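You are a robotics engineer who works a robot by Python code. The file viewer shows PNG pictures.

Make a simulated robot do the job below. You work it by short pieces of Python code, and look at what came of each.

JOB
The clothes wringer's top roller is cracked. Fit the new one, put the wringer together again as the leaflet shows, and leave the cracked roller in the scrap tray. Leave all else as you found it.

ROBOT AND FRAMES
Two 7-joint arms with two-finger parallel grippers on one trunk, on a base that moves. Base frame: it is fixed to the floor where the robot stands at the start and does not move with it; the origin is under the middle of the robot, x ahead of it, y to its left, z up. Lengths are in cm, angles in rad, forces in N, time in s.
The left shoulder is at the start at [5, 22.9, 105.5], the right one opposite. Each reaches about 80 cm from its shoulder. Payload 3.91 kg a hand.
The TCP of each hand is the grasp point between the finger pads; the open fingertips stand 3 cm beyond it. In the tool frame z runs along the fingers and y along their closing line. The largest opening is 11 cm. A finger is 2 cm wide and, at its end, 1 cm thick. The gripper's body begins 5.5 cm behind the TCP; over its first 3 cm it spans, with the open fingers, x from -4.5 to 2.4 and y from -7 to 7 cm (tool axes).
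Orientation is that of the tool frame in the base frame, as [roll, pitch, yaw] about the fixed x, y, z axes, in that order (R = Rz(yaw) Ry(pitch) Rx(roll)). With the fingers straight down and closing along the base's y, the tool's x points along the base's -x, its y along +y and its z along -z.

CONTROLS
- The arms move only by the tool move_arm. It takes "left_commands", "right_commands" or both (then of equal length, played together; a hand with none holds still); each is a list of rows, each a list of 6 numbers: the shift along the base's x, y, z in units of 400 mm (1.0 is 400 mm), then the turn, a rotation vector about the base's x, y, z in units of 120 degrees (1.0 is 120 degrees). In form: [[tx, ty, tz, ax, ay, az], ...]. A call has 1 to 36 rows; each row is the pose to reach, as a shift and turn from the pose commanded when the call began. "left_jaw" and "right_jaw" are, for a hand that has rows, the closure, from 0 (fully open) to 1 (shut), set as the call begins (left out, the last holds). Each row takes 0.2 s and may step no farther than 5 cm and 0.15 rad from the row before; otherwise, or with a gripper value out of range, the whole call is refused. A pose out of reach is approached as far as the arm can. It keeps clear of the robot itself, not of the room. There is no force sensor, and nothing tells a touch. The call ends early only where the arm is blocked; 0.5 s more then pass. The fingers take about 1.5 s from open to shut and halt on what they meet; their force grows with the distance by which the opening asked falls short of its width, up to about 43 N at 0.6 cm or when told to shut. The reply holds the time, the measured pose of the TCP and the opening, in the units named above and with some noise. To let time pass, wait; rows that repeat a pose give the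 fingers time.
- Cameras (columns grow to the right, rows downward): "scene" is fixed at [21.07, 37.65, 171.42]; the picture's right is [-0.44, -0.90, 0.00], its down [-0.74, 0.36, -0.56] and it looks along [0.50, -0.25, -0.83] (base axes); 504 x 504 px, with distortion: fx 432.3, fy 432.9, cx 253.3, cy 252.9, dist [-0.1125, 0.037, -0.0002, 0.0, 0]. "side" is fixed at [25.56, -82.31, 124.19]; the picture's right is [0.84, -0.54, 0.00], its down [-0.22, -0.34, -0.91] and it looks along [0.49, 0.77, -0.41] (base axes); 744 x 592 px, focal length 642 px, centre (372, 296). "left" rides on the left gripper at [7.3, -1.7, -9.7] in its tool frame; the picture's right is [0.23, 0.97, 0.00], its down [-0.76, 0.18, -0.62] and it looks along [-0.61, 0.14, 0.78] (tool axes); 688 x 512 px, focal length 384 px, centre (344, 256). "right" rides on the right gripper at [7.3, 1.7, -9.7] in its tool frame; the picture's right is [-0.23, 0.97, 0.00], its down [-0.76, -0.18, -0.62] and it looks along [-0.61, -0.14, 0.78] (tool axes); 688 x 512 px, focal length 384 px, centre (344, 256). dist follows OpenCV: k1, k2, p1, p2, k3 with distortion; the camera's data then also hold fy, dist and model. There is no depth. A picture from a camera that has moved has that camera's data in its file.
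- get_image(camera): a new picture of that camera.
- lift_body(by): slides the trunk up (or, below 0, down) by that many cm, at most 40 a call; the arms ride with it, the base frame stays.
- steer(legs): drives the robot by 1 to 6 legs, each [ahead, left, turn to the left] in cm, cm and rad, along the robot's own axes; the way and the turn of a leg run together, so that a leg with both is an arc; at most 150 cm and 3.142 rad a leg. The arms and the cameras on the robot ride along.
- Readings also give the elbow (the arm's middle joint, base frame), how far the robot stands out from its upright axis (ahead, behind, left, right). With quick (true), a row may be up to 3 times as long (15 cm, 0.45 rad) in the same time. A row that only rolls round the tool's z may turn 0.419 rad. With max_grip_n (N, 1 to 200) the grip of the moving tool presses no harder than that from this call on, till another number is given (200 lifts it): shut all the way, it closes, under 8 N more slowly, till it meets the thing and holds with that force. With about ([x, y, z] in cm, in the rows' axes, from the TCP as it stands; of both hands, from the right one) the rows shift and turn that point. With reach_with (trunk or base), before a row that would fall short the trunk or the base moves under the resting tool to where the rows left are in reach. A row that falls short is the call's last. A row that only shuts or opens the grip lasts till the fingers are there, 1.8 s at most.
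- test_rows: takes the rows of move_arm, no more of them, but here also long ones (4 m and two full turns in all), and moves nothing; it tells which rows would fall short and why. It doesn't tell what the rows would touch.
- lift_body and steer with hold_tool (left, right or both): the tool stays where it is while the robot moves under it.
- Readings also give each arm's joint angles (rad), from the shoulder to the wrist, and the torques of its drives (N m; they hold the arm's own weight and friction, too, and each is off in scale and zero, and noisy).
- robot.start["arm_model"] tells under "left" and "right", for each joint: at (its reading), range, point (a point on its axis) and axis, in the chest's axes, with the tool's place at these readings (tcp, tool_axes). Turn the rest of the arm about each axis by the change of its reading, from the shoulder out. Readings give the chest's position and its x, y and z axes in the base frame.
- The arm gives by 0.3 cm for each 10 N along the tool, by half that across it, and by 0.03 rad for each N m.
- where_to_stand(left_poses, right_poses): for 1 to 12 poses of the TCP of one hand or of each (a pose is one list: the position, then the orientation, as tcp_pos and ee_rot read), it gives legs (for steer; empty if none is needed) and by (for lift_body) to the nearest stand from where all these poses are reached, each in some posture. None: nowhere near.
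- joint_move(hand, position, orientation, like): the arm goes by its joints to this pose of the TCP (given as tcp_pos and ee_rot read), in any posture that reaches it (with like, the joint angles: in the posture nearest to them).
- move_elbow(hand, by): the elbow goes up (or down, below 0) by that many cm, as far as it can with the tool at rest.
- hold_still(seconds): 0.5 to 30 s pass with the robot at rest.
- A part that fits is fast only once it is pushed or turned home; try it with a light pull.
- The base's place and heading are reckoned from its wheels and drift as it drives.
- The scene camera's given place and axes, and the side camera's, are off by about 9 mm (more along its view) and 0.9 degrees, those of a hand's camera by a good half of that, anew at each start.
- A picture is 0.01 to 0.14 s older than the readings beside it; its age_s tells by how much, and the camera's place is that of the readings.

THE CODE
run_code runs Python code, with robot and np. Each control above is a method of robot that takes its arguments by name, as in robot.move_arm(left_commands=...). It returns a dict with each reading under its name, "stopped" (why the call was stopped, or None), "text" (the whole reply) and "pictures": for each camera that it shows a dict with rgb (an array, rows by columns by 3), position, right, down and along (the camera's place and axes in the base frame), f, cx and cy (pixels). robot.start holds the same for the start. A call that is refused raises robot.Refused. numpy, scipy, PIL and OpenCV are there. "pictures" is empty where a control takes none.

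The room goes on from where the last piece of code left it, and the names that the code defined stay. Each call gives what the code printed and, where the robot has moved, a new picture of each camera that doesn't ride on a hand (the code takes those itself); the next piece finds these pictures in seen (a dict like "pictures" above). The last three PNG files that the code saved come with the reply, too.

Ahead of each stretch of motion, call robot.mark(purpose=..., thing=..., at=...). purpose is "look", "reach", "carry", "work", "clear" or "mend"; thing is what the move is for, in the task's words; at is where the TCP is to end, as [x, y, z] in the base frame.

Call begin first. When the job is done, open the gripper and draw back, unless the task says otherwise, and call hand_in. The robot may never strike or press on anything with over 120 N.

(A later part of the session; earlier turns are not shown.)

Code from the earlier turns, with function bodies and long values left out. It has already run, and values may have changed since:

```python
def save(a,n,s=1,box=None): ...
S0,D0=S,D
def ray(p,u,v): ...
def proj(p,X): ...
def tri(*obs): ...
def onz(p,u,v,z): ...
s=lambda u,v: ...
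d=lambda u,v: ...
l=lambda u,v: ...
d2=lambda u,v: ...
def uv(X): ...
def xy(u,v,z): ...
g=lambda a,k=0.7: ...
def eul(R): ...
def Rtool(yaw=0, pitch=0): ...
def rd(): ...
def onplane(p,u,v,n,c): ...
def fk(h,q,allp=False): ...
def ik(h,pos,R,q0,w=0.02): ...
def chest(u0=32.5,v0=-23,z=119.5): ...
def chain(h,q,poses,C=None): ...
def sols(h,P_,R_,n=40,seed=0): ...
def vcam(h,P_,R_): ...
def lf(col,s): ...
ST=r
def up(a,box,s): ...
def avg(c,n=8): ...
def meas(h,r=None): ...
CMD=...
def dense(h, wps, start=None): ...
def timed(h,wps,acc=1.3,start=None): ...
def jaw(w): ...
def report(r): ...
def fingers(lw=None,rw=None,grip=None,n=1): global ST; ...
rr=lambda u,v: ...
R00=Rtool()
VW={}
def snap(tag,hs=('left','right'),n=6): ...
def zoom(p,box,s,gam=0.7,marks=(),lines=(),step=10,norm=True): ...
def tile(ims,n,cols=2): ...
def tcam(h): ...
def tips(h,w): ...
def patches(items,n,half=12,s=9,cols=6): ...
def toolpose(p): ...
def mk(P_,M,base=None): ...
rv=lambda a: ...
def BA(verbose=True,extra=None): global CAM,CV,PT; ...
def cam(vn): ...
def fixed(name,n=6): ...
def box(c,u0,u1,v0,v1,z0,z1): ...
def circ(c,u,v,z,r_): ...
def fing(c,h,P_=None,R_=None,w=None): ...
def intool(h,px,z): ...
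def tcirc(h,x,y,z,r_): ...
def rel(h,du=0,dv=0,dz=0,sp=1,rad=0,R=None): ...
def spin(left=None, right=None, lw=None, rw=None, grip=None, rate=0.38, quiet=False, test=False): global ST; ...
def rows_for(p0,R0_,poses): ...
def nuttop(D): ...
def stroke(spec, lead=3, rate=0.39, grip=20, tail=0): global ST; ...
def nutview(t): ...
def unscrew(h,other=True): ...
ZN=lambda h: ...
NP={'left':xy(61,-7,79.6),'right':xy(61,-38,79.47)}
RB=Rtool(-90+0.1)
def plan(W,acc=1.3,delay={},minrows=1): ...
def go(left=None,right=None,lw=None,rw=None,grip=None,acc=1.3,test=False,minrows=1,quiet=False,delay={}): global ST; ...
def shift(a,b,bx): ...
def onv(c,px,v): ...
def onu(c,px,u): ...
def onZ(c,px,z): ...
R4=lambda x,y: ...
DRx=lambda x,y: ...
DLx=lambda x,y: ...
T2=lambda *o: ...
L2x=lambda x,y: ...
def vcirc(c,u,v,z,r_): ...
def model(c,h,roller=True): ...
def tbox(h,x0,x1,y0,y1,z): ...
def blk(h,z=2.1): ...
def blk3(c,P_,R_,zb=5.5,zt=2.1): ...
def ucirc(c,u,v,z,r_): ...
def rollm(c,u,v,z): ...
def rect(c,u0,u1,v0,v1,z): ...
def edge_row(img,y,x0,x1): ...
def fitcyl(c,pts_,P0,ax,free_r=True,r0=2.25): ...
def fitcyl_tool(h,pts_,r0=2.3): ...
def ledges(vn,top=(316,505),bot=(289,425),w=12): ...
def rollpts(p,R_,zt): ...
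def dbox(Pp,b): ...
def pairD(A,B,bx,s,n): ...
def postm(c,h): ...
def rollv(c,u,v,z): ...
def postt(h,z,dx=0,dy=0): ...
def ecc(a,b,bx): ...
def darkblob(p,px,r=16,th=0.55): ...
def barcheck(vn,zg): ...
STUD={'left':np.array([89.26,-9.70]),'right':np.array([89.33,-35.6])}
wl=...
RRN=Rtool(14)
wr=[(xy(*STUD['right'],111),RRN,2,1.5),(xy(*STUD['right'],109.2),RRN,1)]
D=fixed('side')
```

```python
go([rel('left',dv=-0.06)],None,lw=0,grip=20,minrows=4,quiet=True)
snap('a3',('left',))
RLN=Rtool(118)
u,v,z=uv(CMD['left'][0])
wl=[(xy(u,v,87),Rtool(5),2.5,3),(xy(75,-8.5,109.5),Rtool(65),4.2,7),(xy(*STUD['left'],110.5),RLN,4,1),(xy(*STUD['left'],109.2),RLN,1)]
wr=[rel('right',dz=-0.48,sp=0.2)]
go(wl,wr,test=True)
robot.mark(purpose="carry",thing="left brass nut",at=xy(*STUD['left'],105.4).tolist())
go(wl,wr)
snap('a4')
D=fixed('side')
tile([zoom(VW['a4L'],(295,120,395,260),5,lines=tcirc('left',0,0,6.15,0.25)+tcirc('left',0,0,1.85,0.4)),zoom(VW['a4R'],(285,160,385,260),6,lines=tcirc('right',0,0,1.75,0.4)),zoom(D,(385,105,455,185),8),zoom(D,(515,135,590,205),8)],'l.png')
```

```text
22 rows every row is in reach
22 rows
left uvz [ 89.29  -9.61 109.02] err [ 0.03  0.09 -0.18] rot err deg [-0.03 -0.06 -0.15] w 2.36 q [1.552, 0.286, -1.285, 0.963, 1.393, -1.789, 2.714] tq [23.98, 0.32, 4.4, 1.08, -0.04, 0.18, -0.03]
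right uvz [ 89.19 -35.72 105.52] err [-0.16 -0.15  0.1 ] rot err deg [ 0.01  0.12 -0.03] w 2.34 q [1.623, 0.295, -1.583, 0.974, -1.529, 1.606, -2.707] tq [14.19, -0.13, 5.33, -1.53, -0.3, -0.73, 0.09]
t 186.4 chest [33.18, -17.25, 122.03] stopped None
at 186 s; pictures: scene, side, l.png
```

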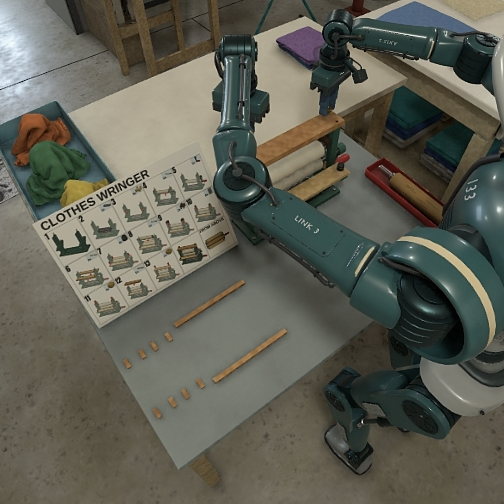

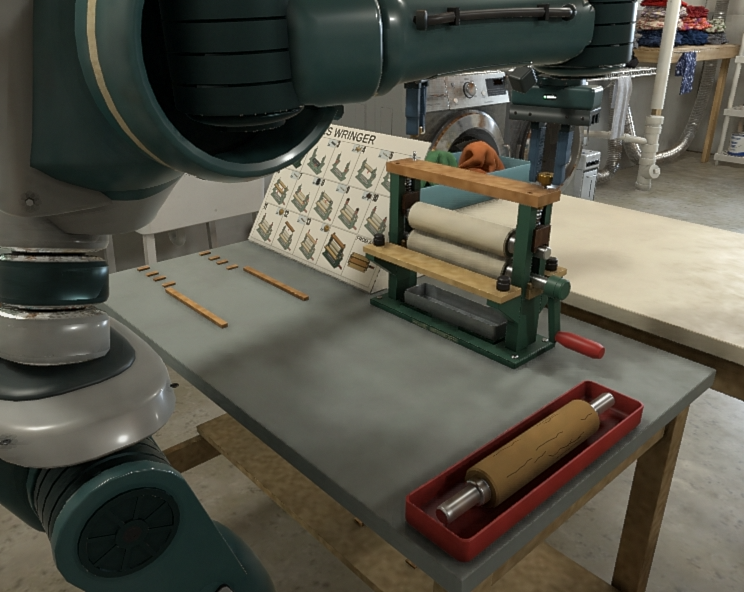

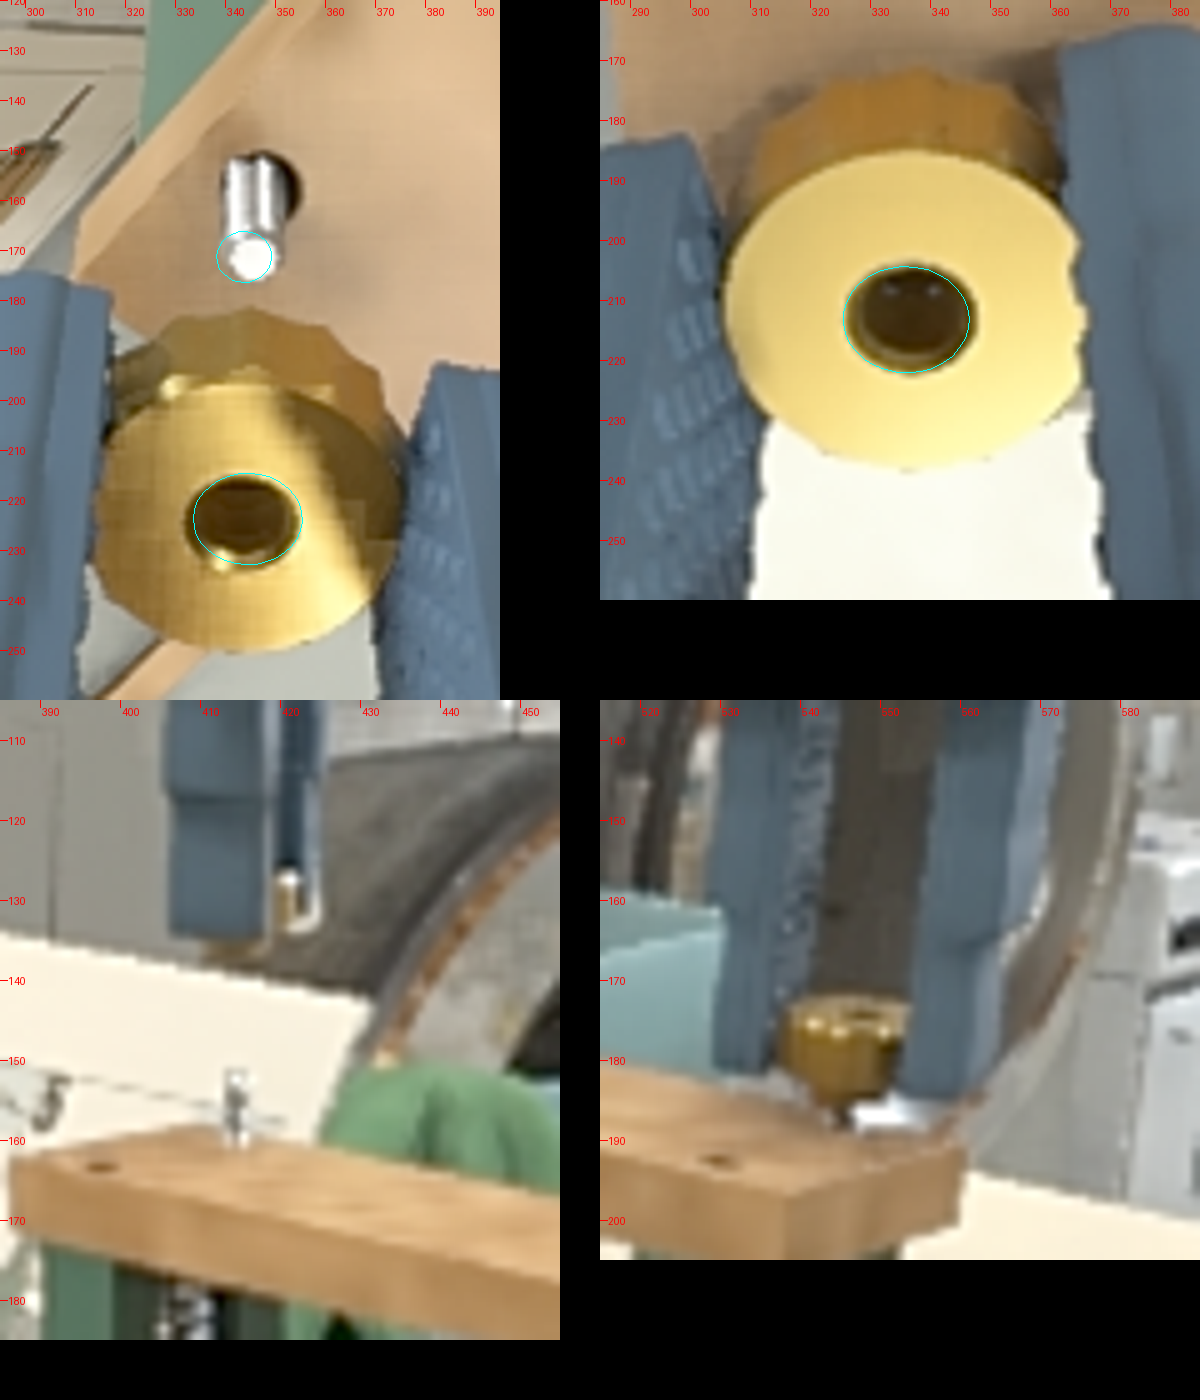

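```python
sl=STUD['left']+[-0.07,-0.04]
go([(xy(*sl,107),RLN,1),(xy(*sl,105.25),RLN,0.4)],[rel('right',dz=-0.2,sp=0.2)],acc=0.7)
nutview('a5')
print(nuttop(D0),nuttop(fixed('side')))
```

```text
8 rows
left uvz [ 89.3   -9.87 105.53] err [ 0.11 -0.13  0.28] rot err deg [-0.28 -0.7  -0.09] w 2.35 q [1.484, 0.3, -1.292, 1.002, 1.356, -1.726, 2.73] tq [18.64, -0.45, 2.84, 1.33, 0.47, -1.82, 0.01]
right uvz [ 89.19 -35.72 105.52] err [-0.16 -0.15  0.3 ] rot err deg [ 0.02  0.06 -0.03] w 2.34 q [1.623, 0.295, -1.583, 0.976, -1.531, 1.602, -2.705] tq [12.55, 0.51, 4.49, -2.25, -0.82, -1.32, 0.05]
t 188.6 chest [33.17, -17.28, 122.01] stopped None
[array([35., 34., 40., 54., 71., 80., 76.]), array([ 6.,  6.,  7., 12., 26., 46., 63., 69.])] [array([-14., -16., -17., -16., -17., -17., -16.]), array([11., 21., 35., 46., 55., 64., 68., 65.])]
at 189 s; pictures: scene, side, l.png
```

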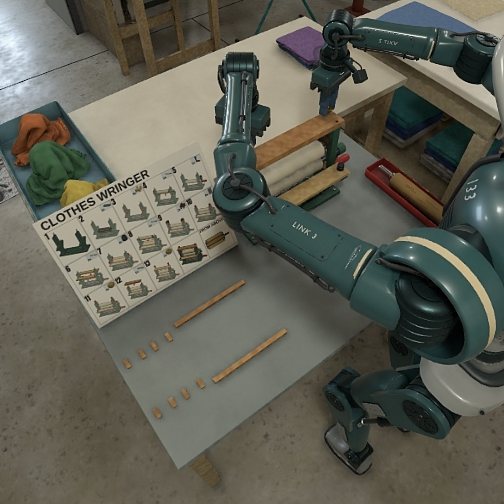

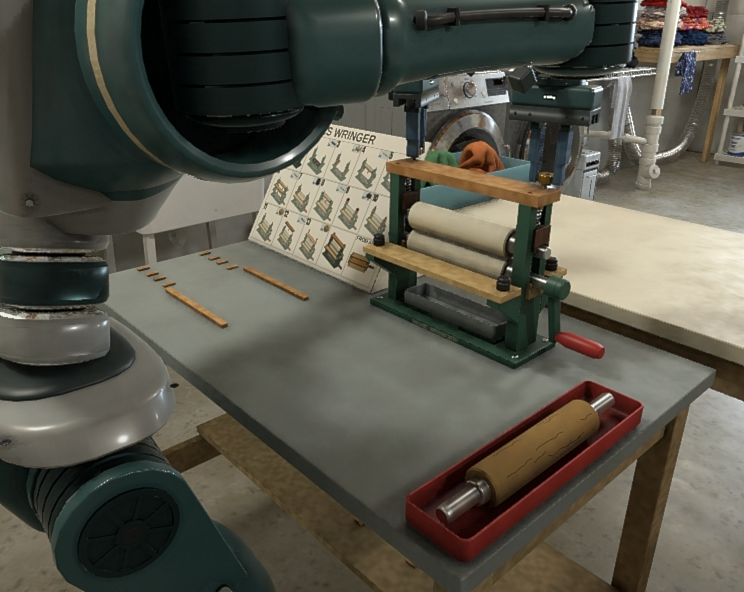

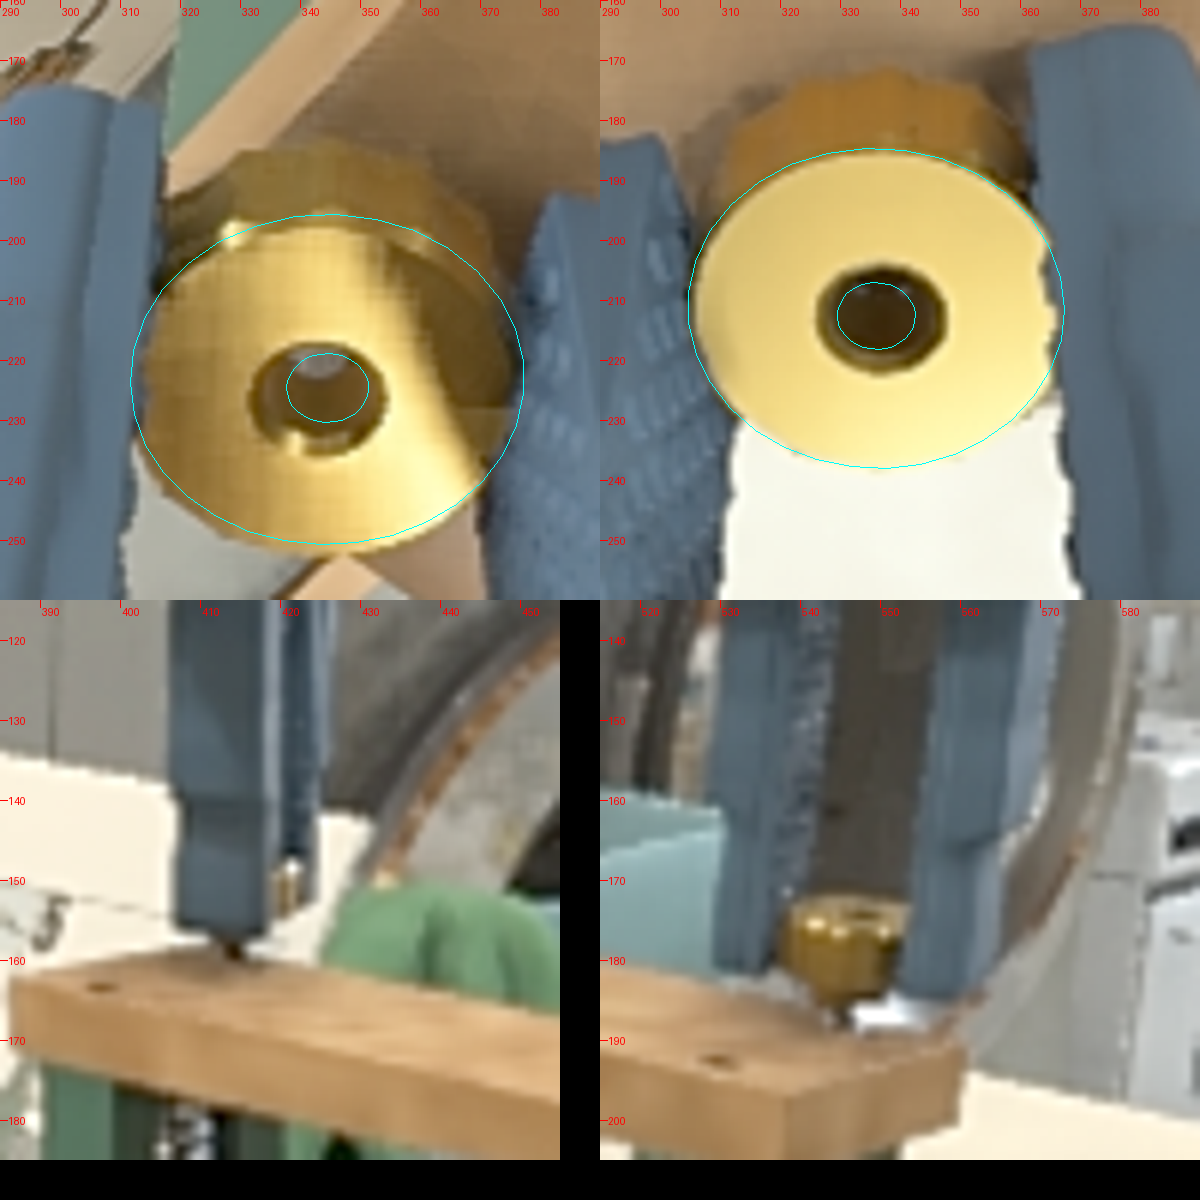

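```python
AX={'left':xy(89.25,-9.70,0),'right':xy(89.31,-35.59,0)}
robot.mark(purpose="work",thing="brass nuts",at=xy(89.25,-9.7,105.1).tolist())
stroke({'left':dict(ang=-5.45,w=0,z0=105.36,z1=105.29),'right':dict(ang=-5.45,w=0,z0=105.33,z1=105.26)},lead=1)
TIN={'left':5.45,'right':5.45}
nutview('a6')
print(nuttop(fixed('side')))
```

```text
left uvz [ 89.31  -9.74 105.37] err [ 0.06 -0.04  0.08] rot err deg [-0.2  -0.66 -0.22] w 2.33 q [1.545, 0.314, -1.457, 0.995, 1.489, -1.637, -2.714] tq [20.34, 0.5, 3.43, 0.93, 0.44, -1.7, -0.03]
right uvz [ 89.26 -35.72 105.43] err [-0.05 -0.13  0.17] rot err deg [-0.19  0.14 -0.16] w 2.34 q [1.639, 0.295, -1.655, 0.979, -1.485, 1.557, 2.747] tq [13.57, -0.19, 4.64, -1.68, -0.45, -0.68, 0.06]
t 192.5 chest [33.17, -17.28, 122.86] stopped None
[array([ 6., 25., 46., 58., 62., 59., 52.]), array([ 2.,  6., 15., 26., 32., 34., 37., 39.])]
at 192 s; pictures: scene, side, l.png
```

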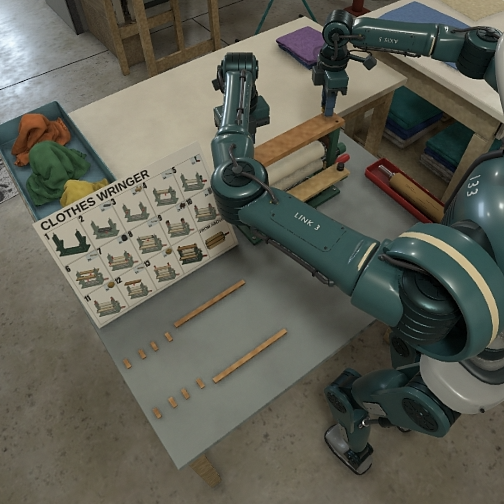

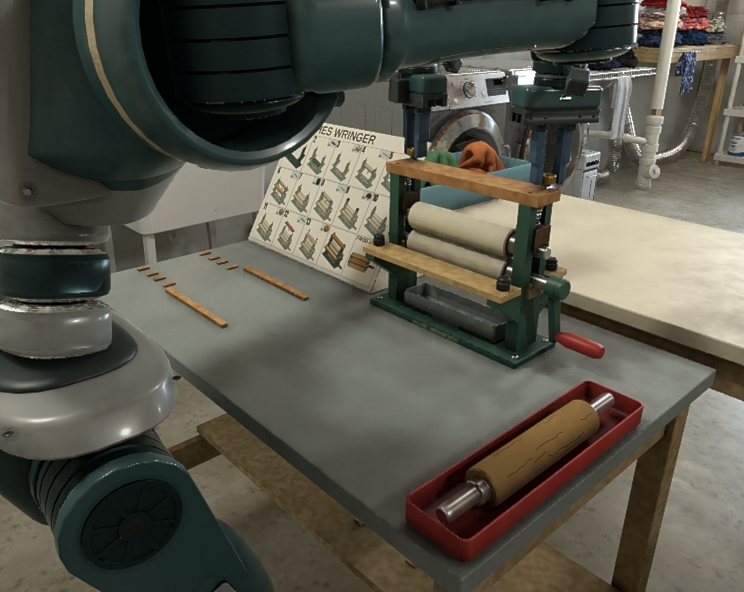

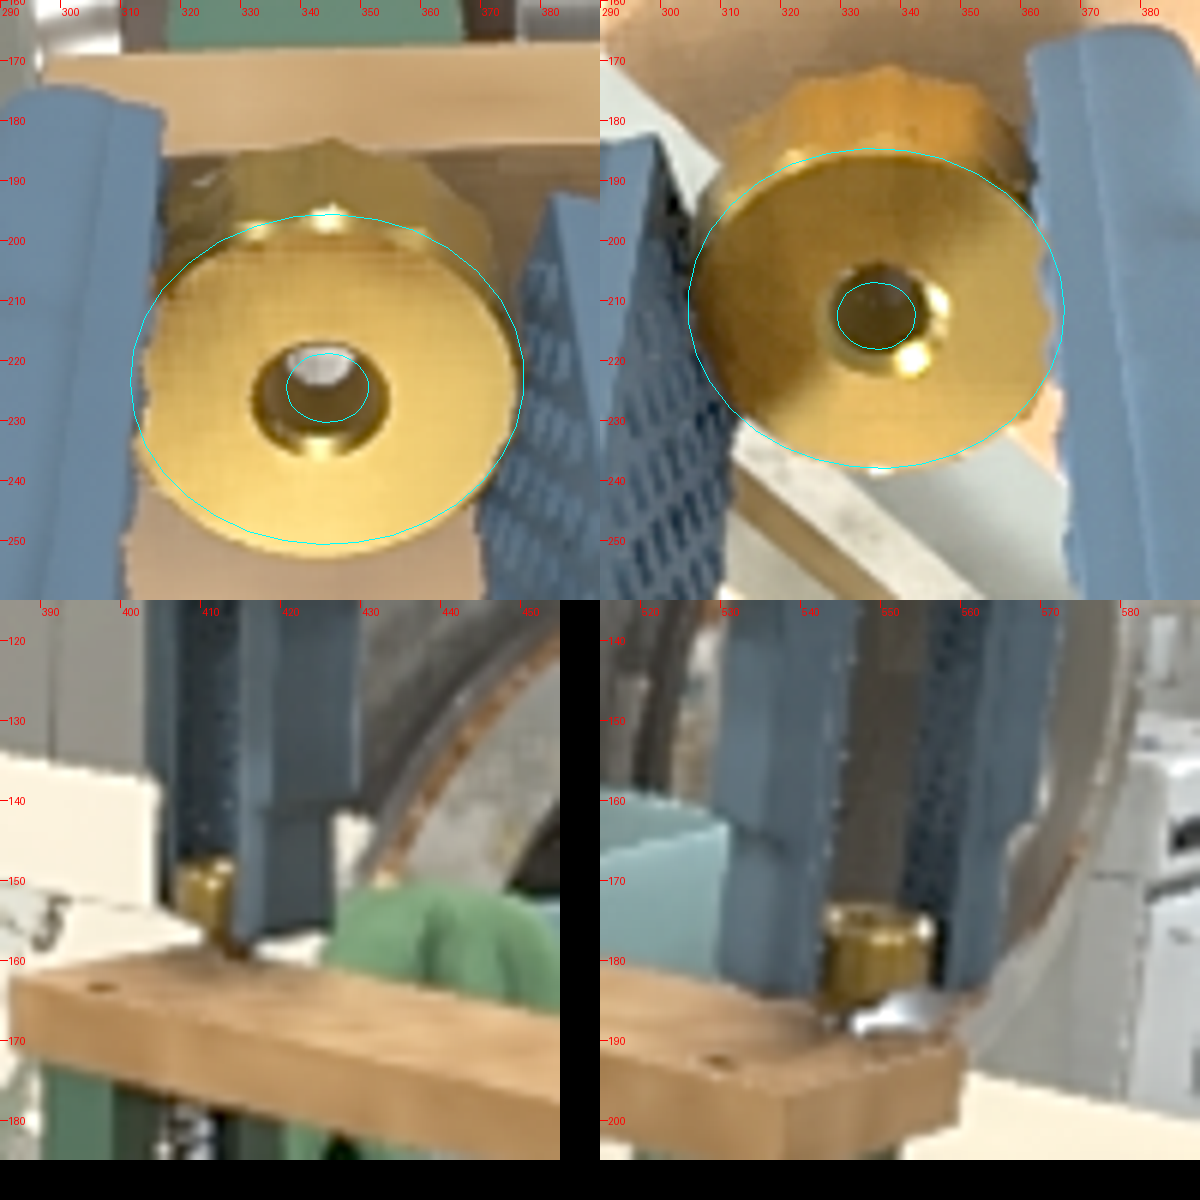

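```python
AX={'left':xy(89.33,-9.70,0),'right':xy(89.31,-35.62,0)}
ZI=lambda h:105.08+max(0,4-TIN[h]/(2*np.pi))*0.08
def cycle(ang=5.498,back=5.498,grip=20):
    stroke({h:dict(ang=back,w=3.6,z0=ZI(h),z1=ZI(h)) for h in AX},grip=grip)
    stroke({h:dict(ang=-ang,w=0,z0=ZI(h),z1=max(105.08,ZI(h)-0.07)) for h in AX},lead=4,grip=grip)
    for h in AX: TIN[h]+=ang
    print('>> turns',{h:round(TIN[h]/2/np.pi,2) for h in AX})
cycle()
nutview('a7'); print(nuttop(fixed('side')))
```

```text
left uvz [ 89.3   -9.65 105.28] err [-0.03  0.05 -0.05] rot err deg [-0.07 -0.    0.13] w 3.64 q [1.47, 0.297, -1.304, 0.99, 1.358, -1.716, 2.775] tq [24.77, -0.42, 4.56, 0.99, 0.01, 0.02, -0.05]
right uvz [ 89.45 -35.64 105.17] err [ 0.14 -0.02 -0.16] rot err deg [ 0.14  0.04 -0.09] w 3.54 q [1.597, 0.295, -1.576, 0.977, -1.55, 1.585, -2.752] tq [15.45, 0.52, 5.76, -0.6, -0.19, 0.06, 0.04]
t 197.2 chest [33.26, -17.24, 122.81] stopped None
left uvz [ 89.42  -9.68 105.21] err [ 0.09  0.02 -0.05] rot err deg [-0.1  -0.27 -0.05] w 2.35 q [1.499, 0.305, -1.351, 0.995, 1.401, -1.696, -2.717] tq [23.77, -0.6, 4.5, 0.72, 0.06, 0.07, -0.08]
right uvz [ 89.36 -35.67 105.06] err [ 0.05 -0.05 -0.2 ] rot err deg [ 0.12  0.1  -0.1 ] w 2.33 q [1.604, 0.295, -1.578, 0.976, -1.545, 1.592, 2.747] tq [15.52, -0.71, 5.78, -1.54, -0.1, -0.11, 0.05]
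t 202.4 chest [33.22, -17.32, 122.47] stopped None
>> turns {'left': 1.74, 'right': 1.74}
[array([-6., 10., 30., 50., 62., 59., 51.]), array([ 3.,  5., 10., 20., 29., 36., 43., 49.])]
at 202 s; pictures: scene, side, l.png
```

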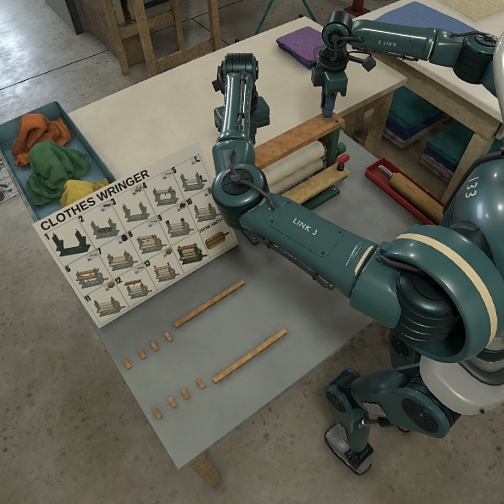

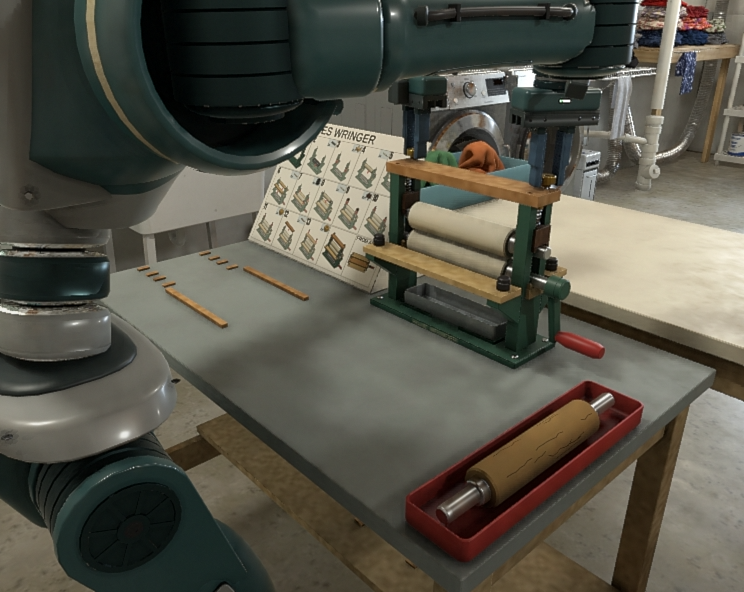

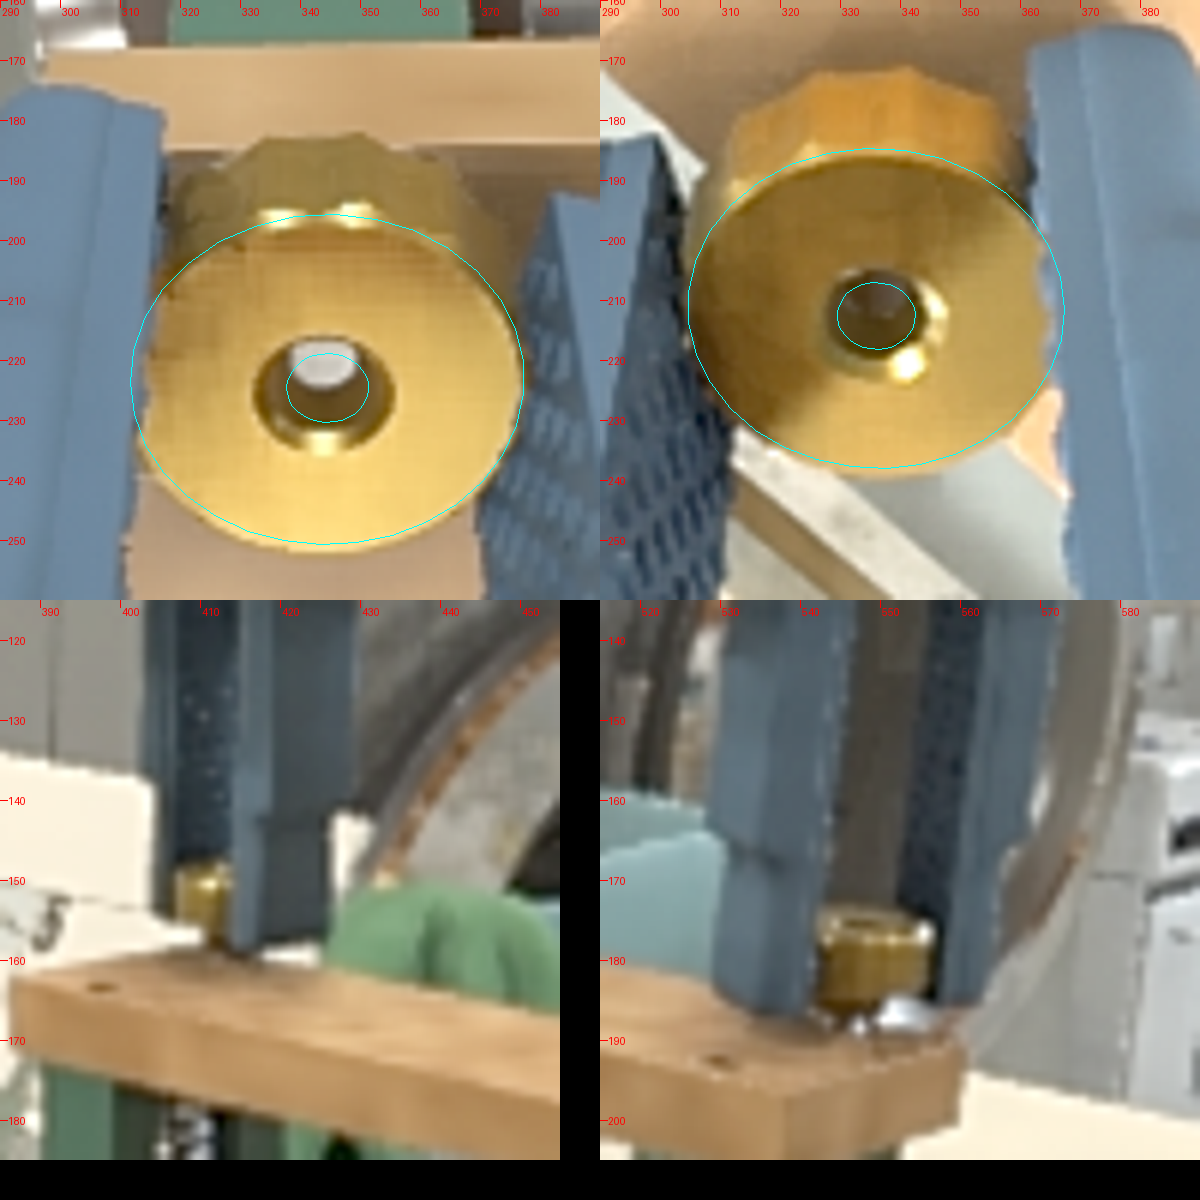

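```python
cycle(); cycle()
nutview('a8'); print(nuttop(fixed('side')))
```

```text
left uvz [ 89.35  -9.64 105.3 ] err [0.02 0.06 0.04] rot err deg [-0.12 -0.03  0.19] w 3.62 q [1.45, 0.295, -1.272, 0.995, 1.33, -1.724, 2.773] tq [23.62, 0.26, 4.53, 1.44, 0.01, 0.11, -0.03]
right uvz [ 89.35 -35.62 105.11] err [ 0.04 -0.   -0.15] rot err deg [ 0.19 -0.12 -0.09] w 3.66 q [1.585, 0.298, -1.566, 0.983, -1.566, 1.585, -2.747] tq [15.33, -0.76, 5.83, -0.17, -0.1, -0.05, 0.03]
t 207.2 chest [33.3, -17.31, 123.22] stopped None
left uvz [ 89.44  -9.65 105.13] err [ 0.11  0.05 -0.06] rot err deg [-0.09 -0.21 -0.22] w 2.37 q [1.492, 0.307, -1.365, 0.998, 1.407, -1.679, -2.721] tq [24.56, 0.49, 4.5, -0.37, -0.44, 0.37, -0.02]
right uvz [ 89.35 -35.67 105.03] err [ 0.04 -0.05 -0.16] rot err deg [ 0.22 -0.08 -0.27] w 2.36 q [1.576, 0.3, -1.546, 0.986, -1.58, 1.592, 2.752] tq [15.05, 0.84, 5.59, -1.09, -0.09, 0.69, 0.15]
t 212.6 chest [33.23, -17.31, 123.09] stopped None
>> turns {'left': 2.62, 'right': 2.62}
left uvz [ 89.41  -9.69 105.13] err [ 0.08  0.01 -0.06] rot err deg [-0.25  0.09  0.19] w 3.65 q [1.436, 0.293, -1.253, 0.993, 1.312, -1.728, 2.773] tq [23.54, 0.07, 4.51, 1.59, -0.04, 0.14, -0.06]
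right uvz [ 89.34 -35.68 105.1 ] err [ 0.03 -0.06 -0.09] rot err deg [ 0.14  0.04 -0.09] w 3.64 q [1.58, 0.297, -1.559, 0.979, -1.571, 1.587, -2.752] tq [15.36, 0.36, 5.38, -0.84, -0.12, -0.08, 0.0]
t 217.3 chest [33.23, -17.26, 123.42] stopped None
left uvz [ 89.37  -9.73 105.11] err [ 0.04 -0.03 -0.01] rot err deg [ 0.12 -0.15 -0.05] w 2.35 q [1.522, 0.312, -1.435, 0.997, 1.463, -1.646, -2.712] tq [26.77, 0.46, 5.49, 0.98, 0.04, -0.59, 0.05]
right uvz [ 89.35 -35.67 105.01] err [ 0.04 -0.05 -0.11] rot err deg [-0.22  0.08 -0.21] w 2.35 q [1.585, 0.295, -1.567, 0.979, -1.566, 1.587, 2.749] tq [15.15, 0.6, 5.1, -0.61, -0.38, -0.32, 0.0]
t 223.2 chest [33.36, -17.24, 123.18] stopped None
>> turns {'left': 3.49, 'right': 3.49}
[array([-9., -3., 11., 32., 51., 60., 57.]), array([ 2.,  3.,  4.,  8., 18., 30., 38., 41.])]
at 223 s; pictures: scene, side, l.png
```

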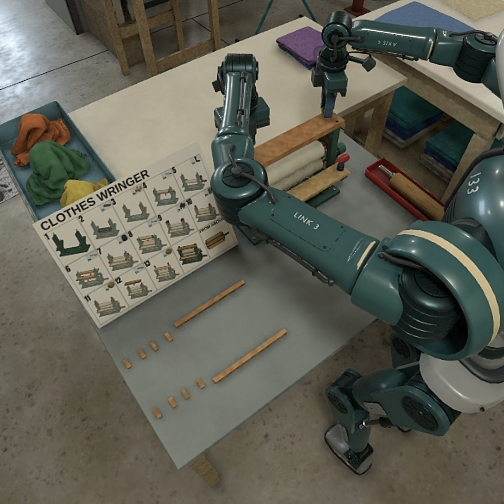

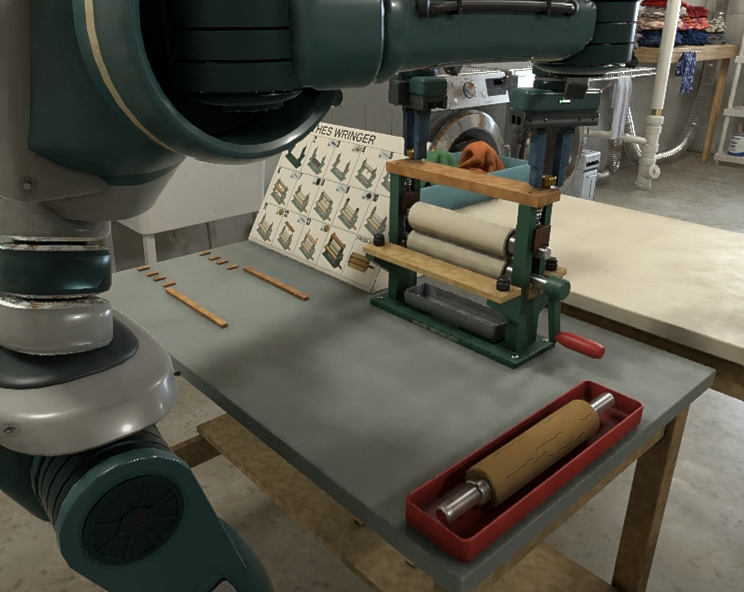

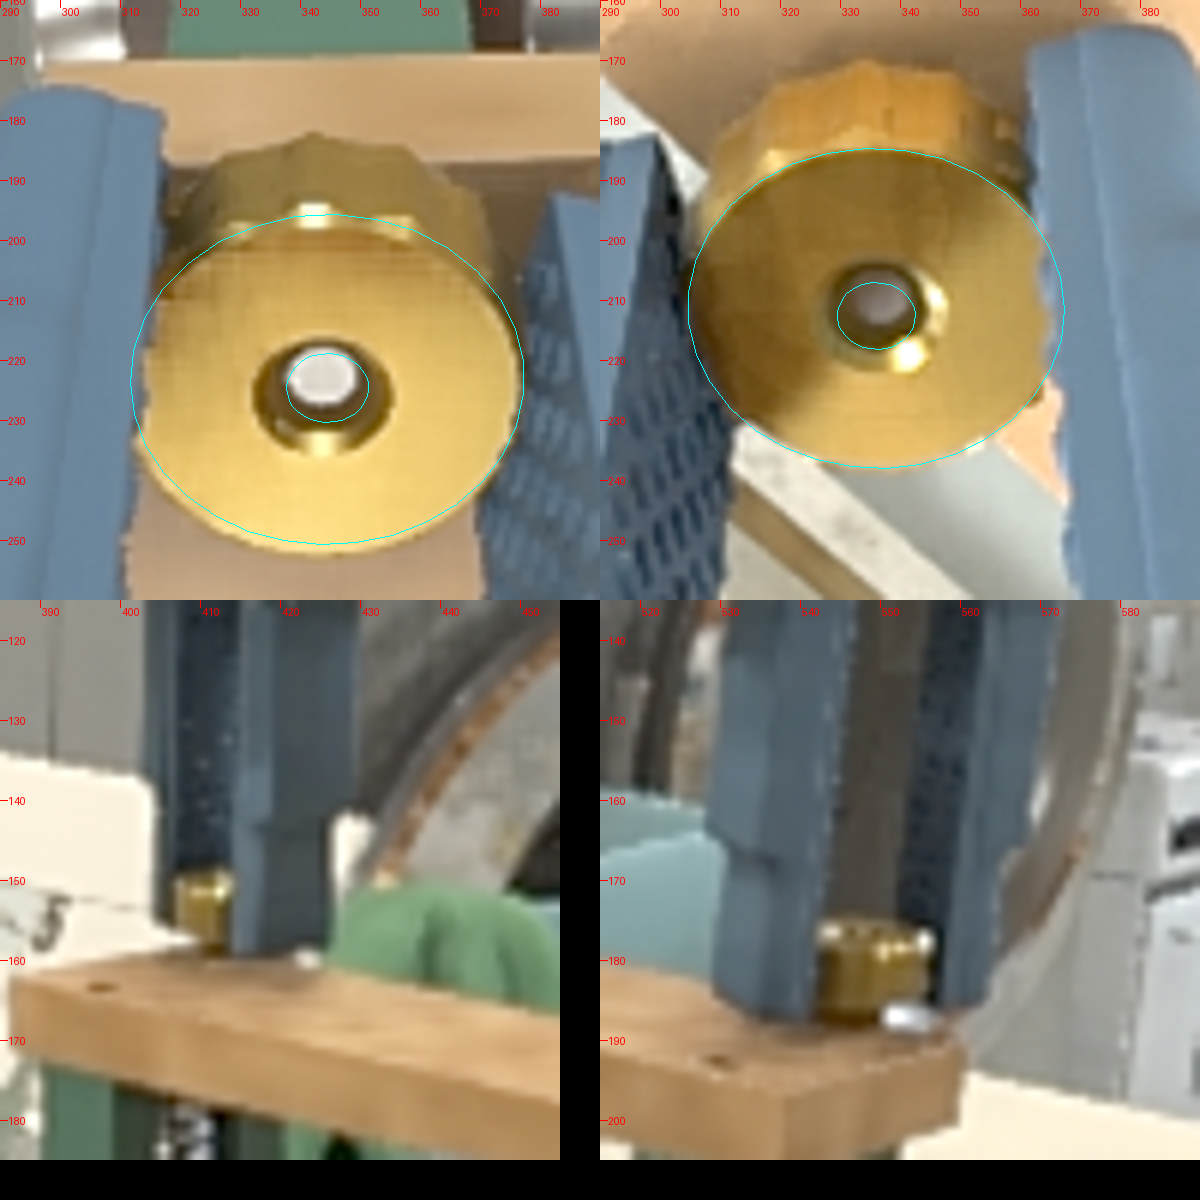

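```python
robot.mark(purpose="work",thing="brass nuts of the wringer's top bar",at=[float(x) for x in AX['left']+[0,0,105.08]])
cycle(ang=3.7,back=5.498,grip=20)
print(ST['text'])
nutview('n9'); print(nuttop(fixed('side')), nuttop(D0))
```

```text
left uvz [ 89.27  -9.58 105.16] err [-0.06  0.12  0.04] rot err deg [-0.05  0.08  0.08] w 3.64 q [1.468, 0.302, -1.304, 0.997, 1.36, -1.714, 2.779] tq [24.08, -0.11, 4.62, 1.0, 0.01, 0.1, -0.04]
right uvz [ 89.51 -35.65 105.  ] err [ 0.2  -0.03 -0.12] rot err deg [-0.02 -0.06  0.03] w 3.63 q [1.592, 0.297, -1.573, 0.977, -1.557, 1.587, -2.756] tq [15.16, 0.57, 5.8, -0.7, -0.14, -0.05, 0.05]
t 228.3 chest [33.3, -17.23, 122.74] stopped None
left uvz [ 89.39  -9.74 104.98] err [ 0.06 -0.04 -0.1 ] rot err deg [-0.05  0.15 -0.22] w 2.33 q [1.478, 0.302, -1.342, 0.991, 1.388, -1.691, -0.925] tq [25.17, 0.89, 4.43, 0.71, -0.39, 0.49, -0.05]
right uvz [ 89.33 -35.56 104.84] err [ 0.02  0.06 -0.24] rot err deg [-0.19 -0.13  0.19] w 2.31 q [1.583, 0.297, -1.567, 0.983, -1.567, 1.583, 0.948] tq [18.01, 1.38, 6.9, -0.61, -0.19, 0.16, 0.07]
t 233.2 chest [33.3, -17.31, 123.1] stopped None
>> turns {'left': 4.08, 'right': 4.08}
time: 233.2
left_tcp_pos: [89.69, 6.4, 104.98]
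left_ee_rot: [-3.139, 0.001, 1.725]
left_width: 2.33
left_joint angles: [1.478, 0.302, -1.342, 0.991, 1.388, -1.691, -0.925]
left_joint torques: [25.17, 0.89, 4.43, 0.71, -0.39, 0.49, -0.05]
left_elbow: [62.52, 18.75, 120.75]
right_tcp_pos: [94.25, -19.01, 104.84]
right_ee_rot: [3.139, -0.003, -0.083]
right_width: 2.31
right_joint angles: [1.583, 0.297, -1.567, 0.983, -1.567, 1.583, 0.948]
right_joint torques: [18.01, 1.38, 6.9, -0.61, -0.19, 0.16, 0.07]
right_elbow: [73.37, -40.81, 123.51]
left joints allow a turn about the tool's z of: [2.094, -3.84]
right joints allow a turn about the tool's z of: [1.92, -3.84]
trunk travel left (down, up): [-45.2, 5.1]
robot x, y, heading: [33.42, -17.36, 0.184]
stands out: [69.1, 29.5, 37.2, 36.3]
chest position: [33.3, -17.31, 123.1]
chest axes: [[0.9841, 0.1775, 0.0], [-0.1775, 0.9841, 0.0002], [0.0001, -0.0001, 1.0]]
[array([ 0., -1., -1., -2., -3., -2., -1.]), array([-14., -14., -13.,  -9.,   1.,  15.,  27.,  34.])] [array([35., 34., 40., 54., 71., 80., 76.]), array([ 6.,  6.,  7., 12., 26., 46., 63., 69.])]
at 233 s; pictures: scene, side, l.png
```

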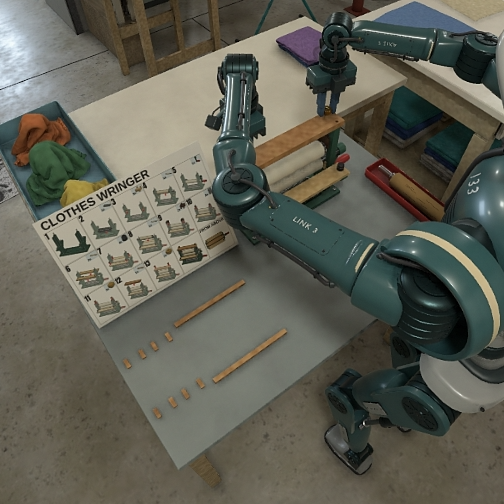

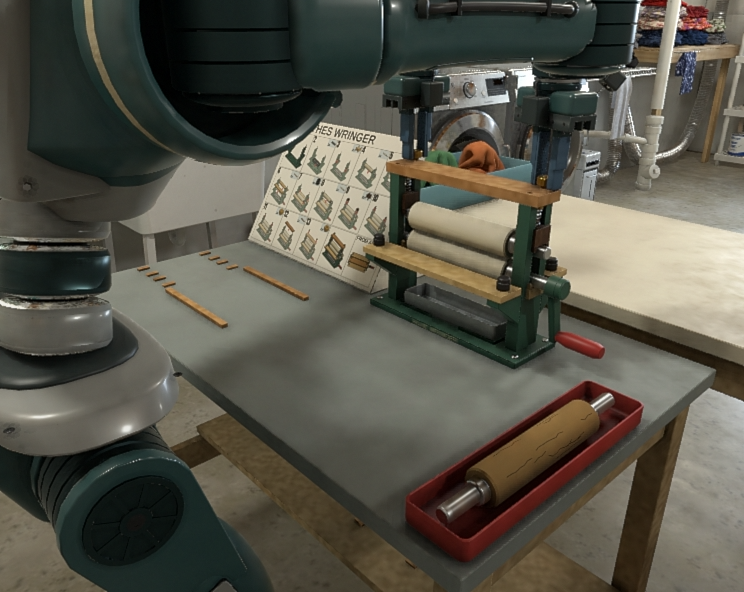

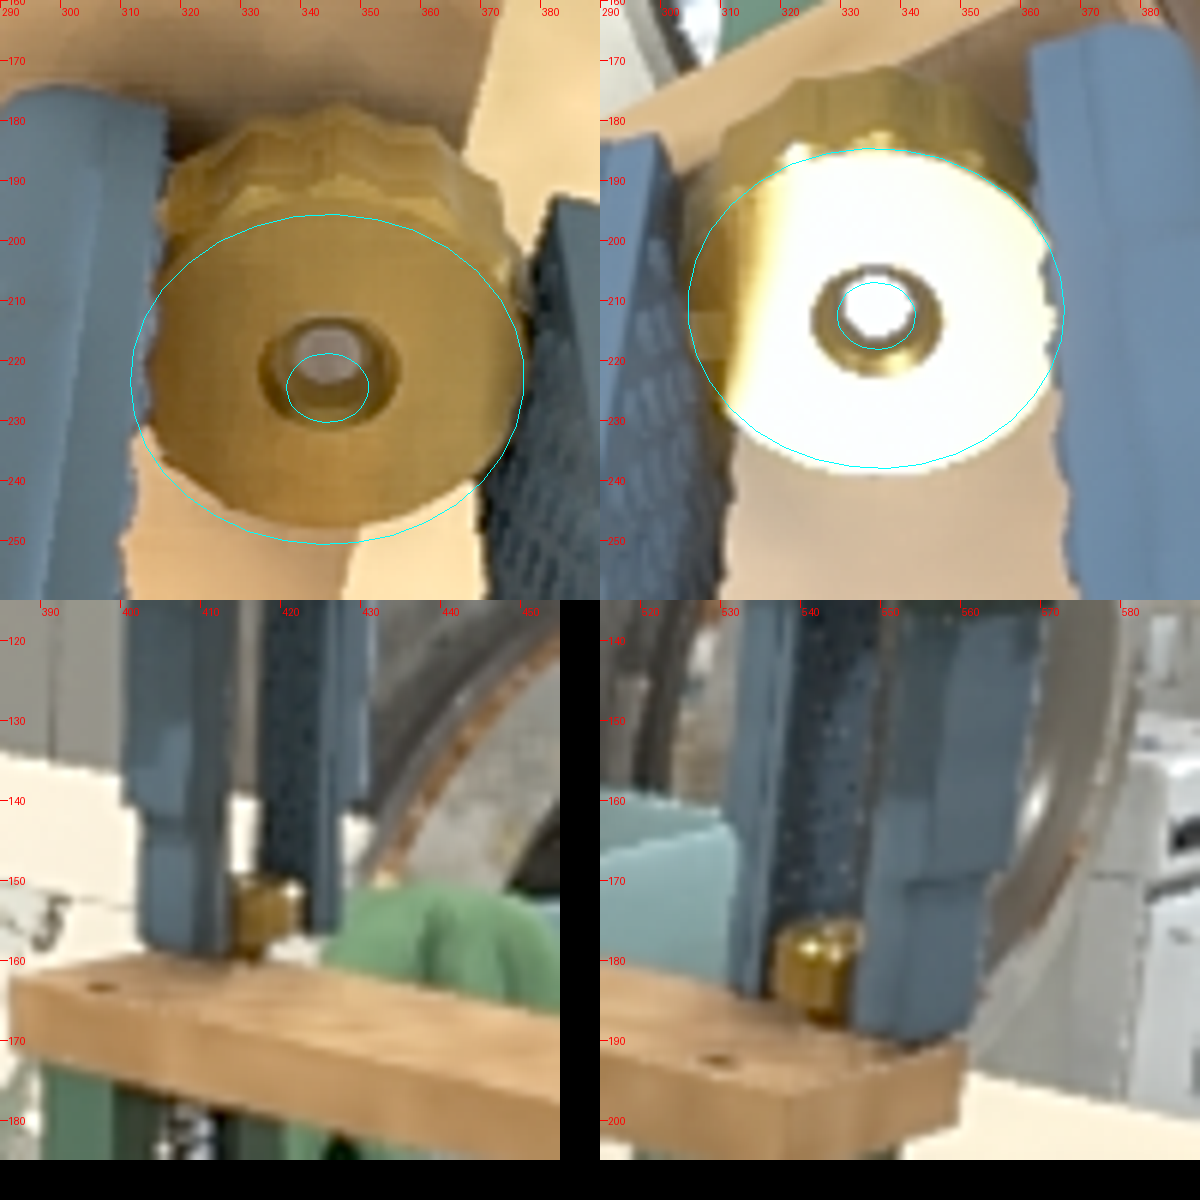

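```python
stroke({h:dict(ang=-1.798,w=0,z0=105.02,z1=104.98) for h in AX},lead=1,grip=20)
for h in AX: TIN[h]+=1.798
print({h:TIN[h]/2/np.pi for h in AX})
nutview('n10')
```

```text
left uvz [ 89.26  -9.72 105.04] err [-0.07 -0.02  0.06] rot err deg [0.04 0.29 0.58] w 2.36 q [1.482, 0.304, -1.349, 0.991, 1.395, -1.689, -2.71] tq [22.56, -0.64, 3.88, 0.66, -0.08, 0.17, -0.3]
right uvz [ 89.33 -35.57 104.84] err [ 0.02  0.05 -0.14] rot err deg [-0.17 -0.21  0.53] w 2.38 q [1.58, 0.297, -1.562, 0.984, -1.574, 1.585, 2.742] tq [16.32, 0.31, 6.27, -1.71, -0.04, 0.06, 0.39]
t 235.2 chest [33.29, -17.31, 123.11] stopped None
{'left': 4.367529948327792, 'right': 4.367529948327792}
at 235 s; pictures: scene, side, l.png
```

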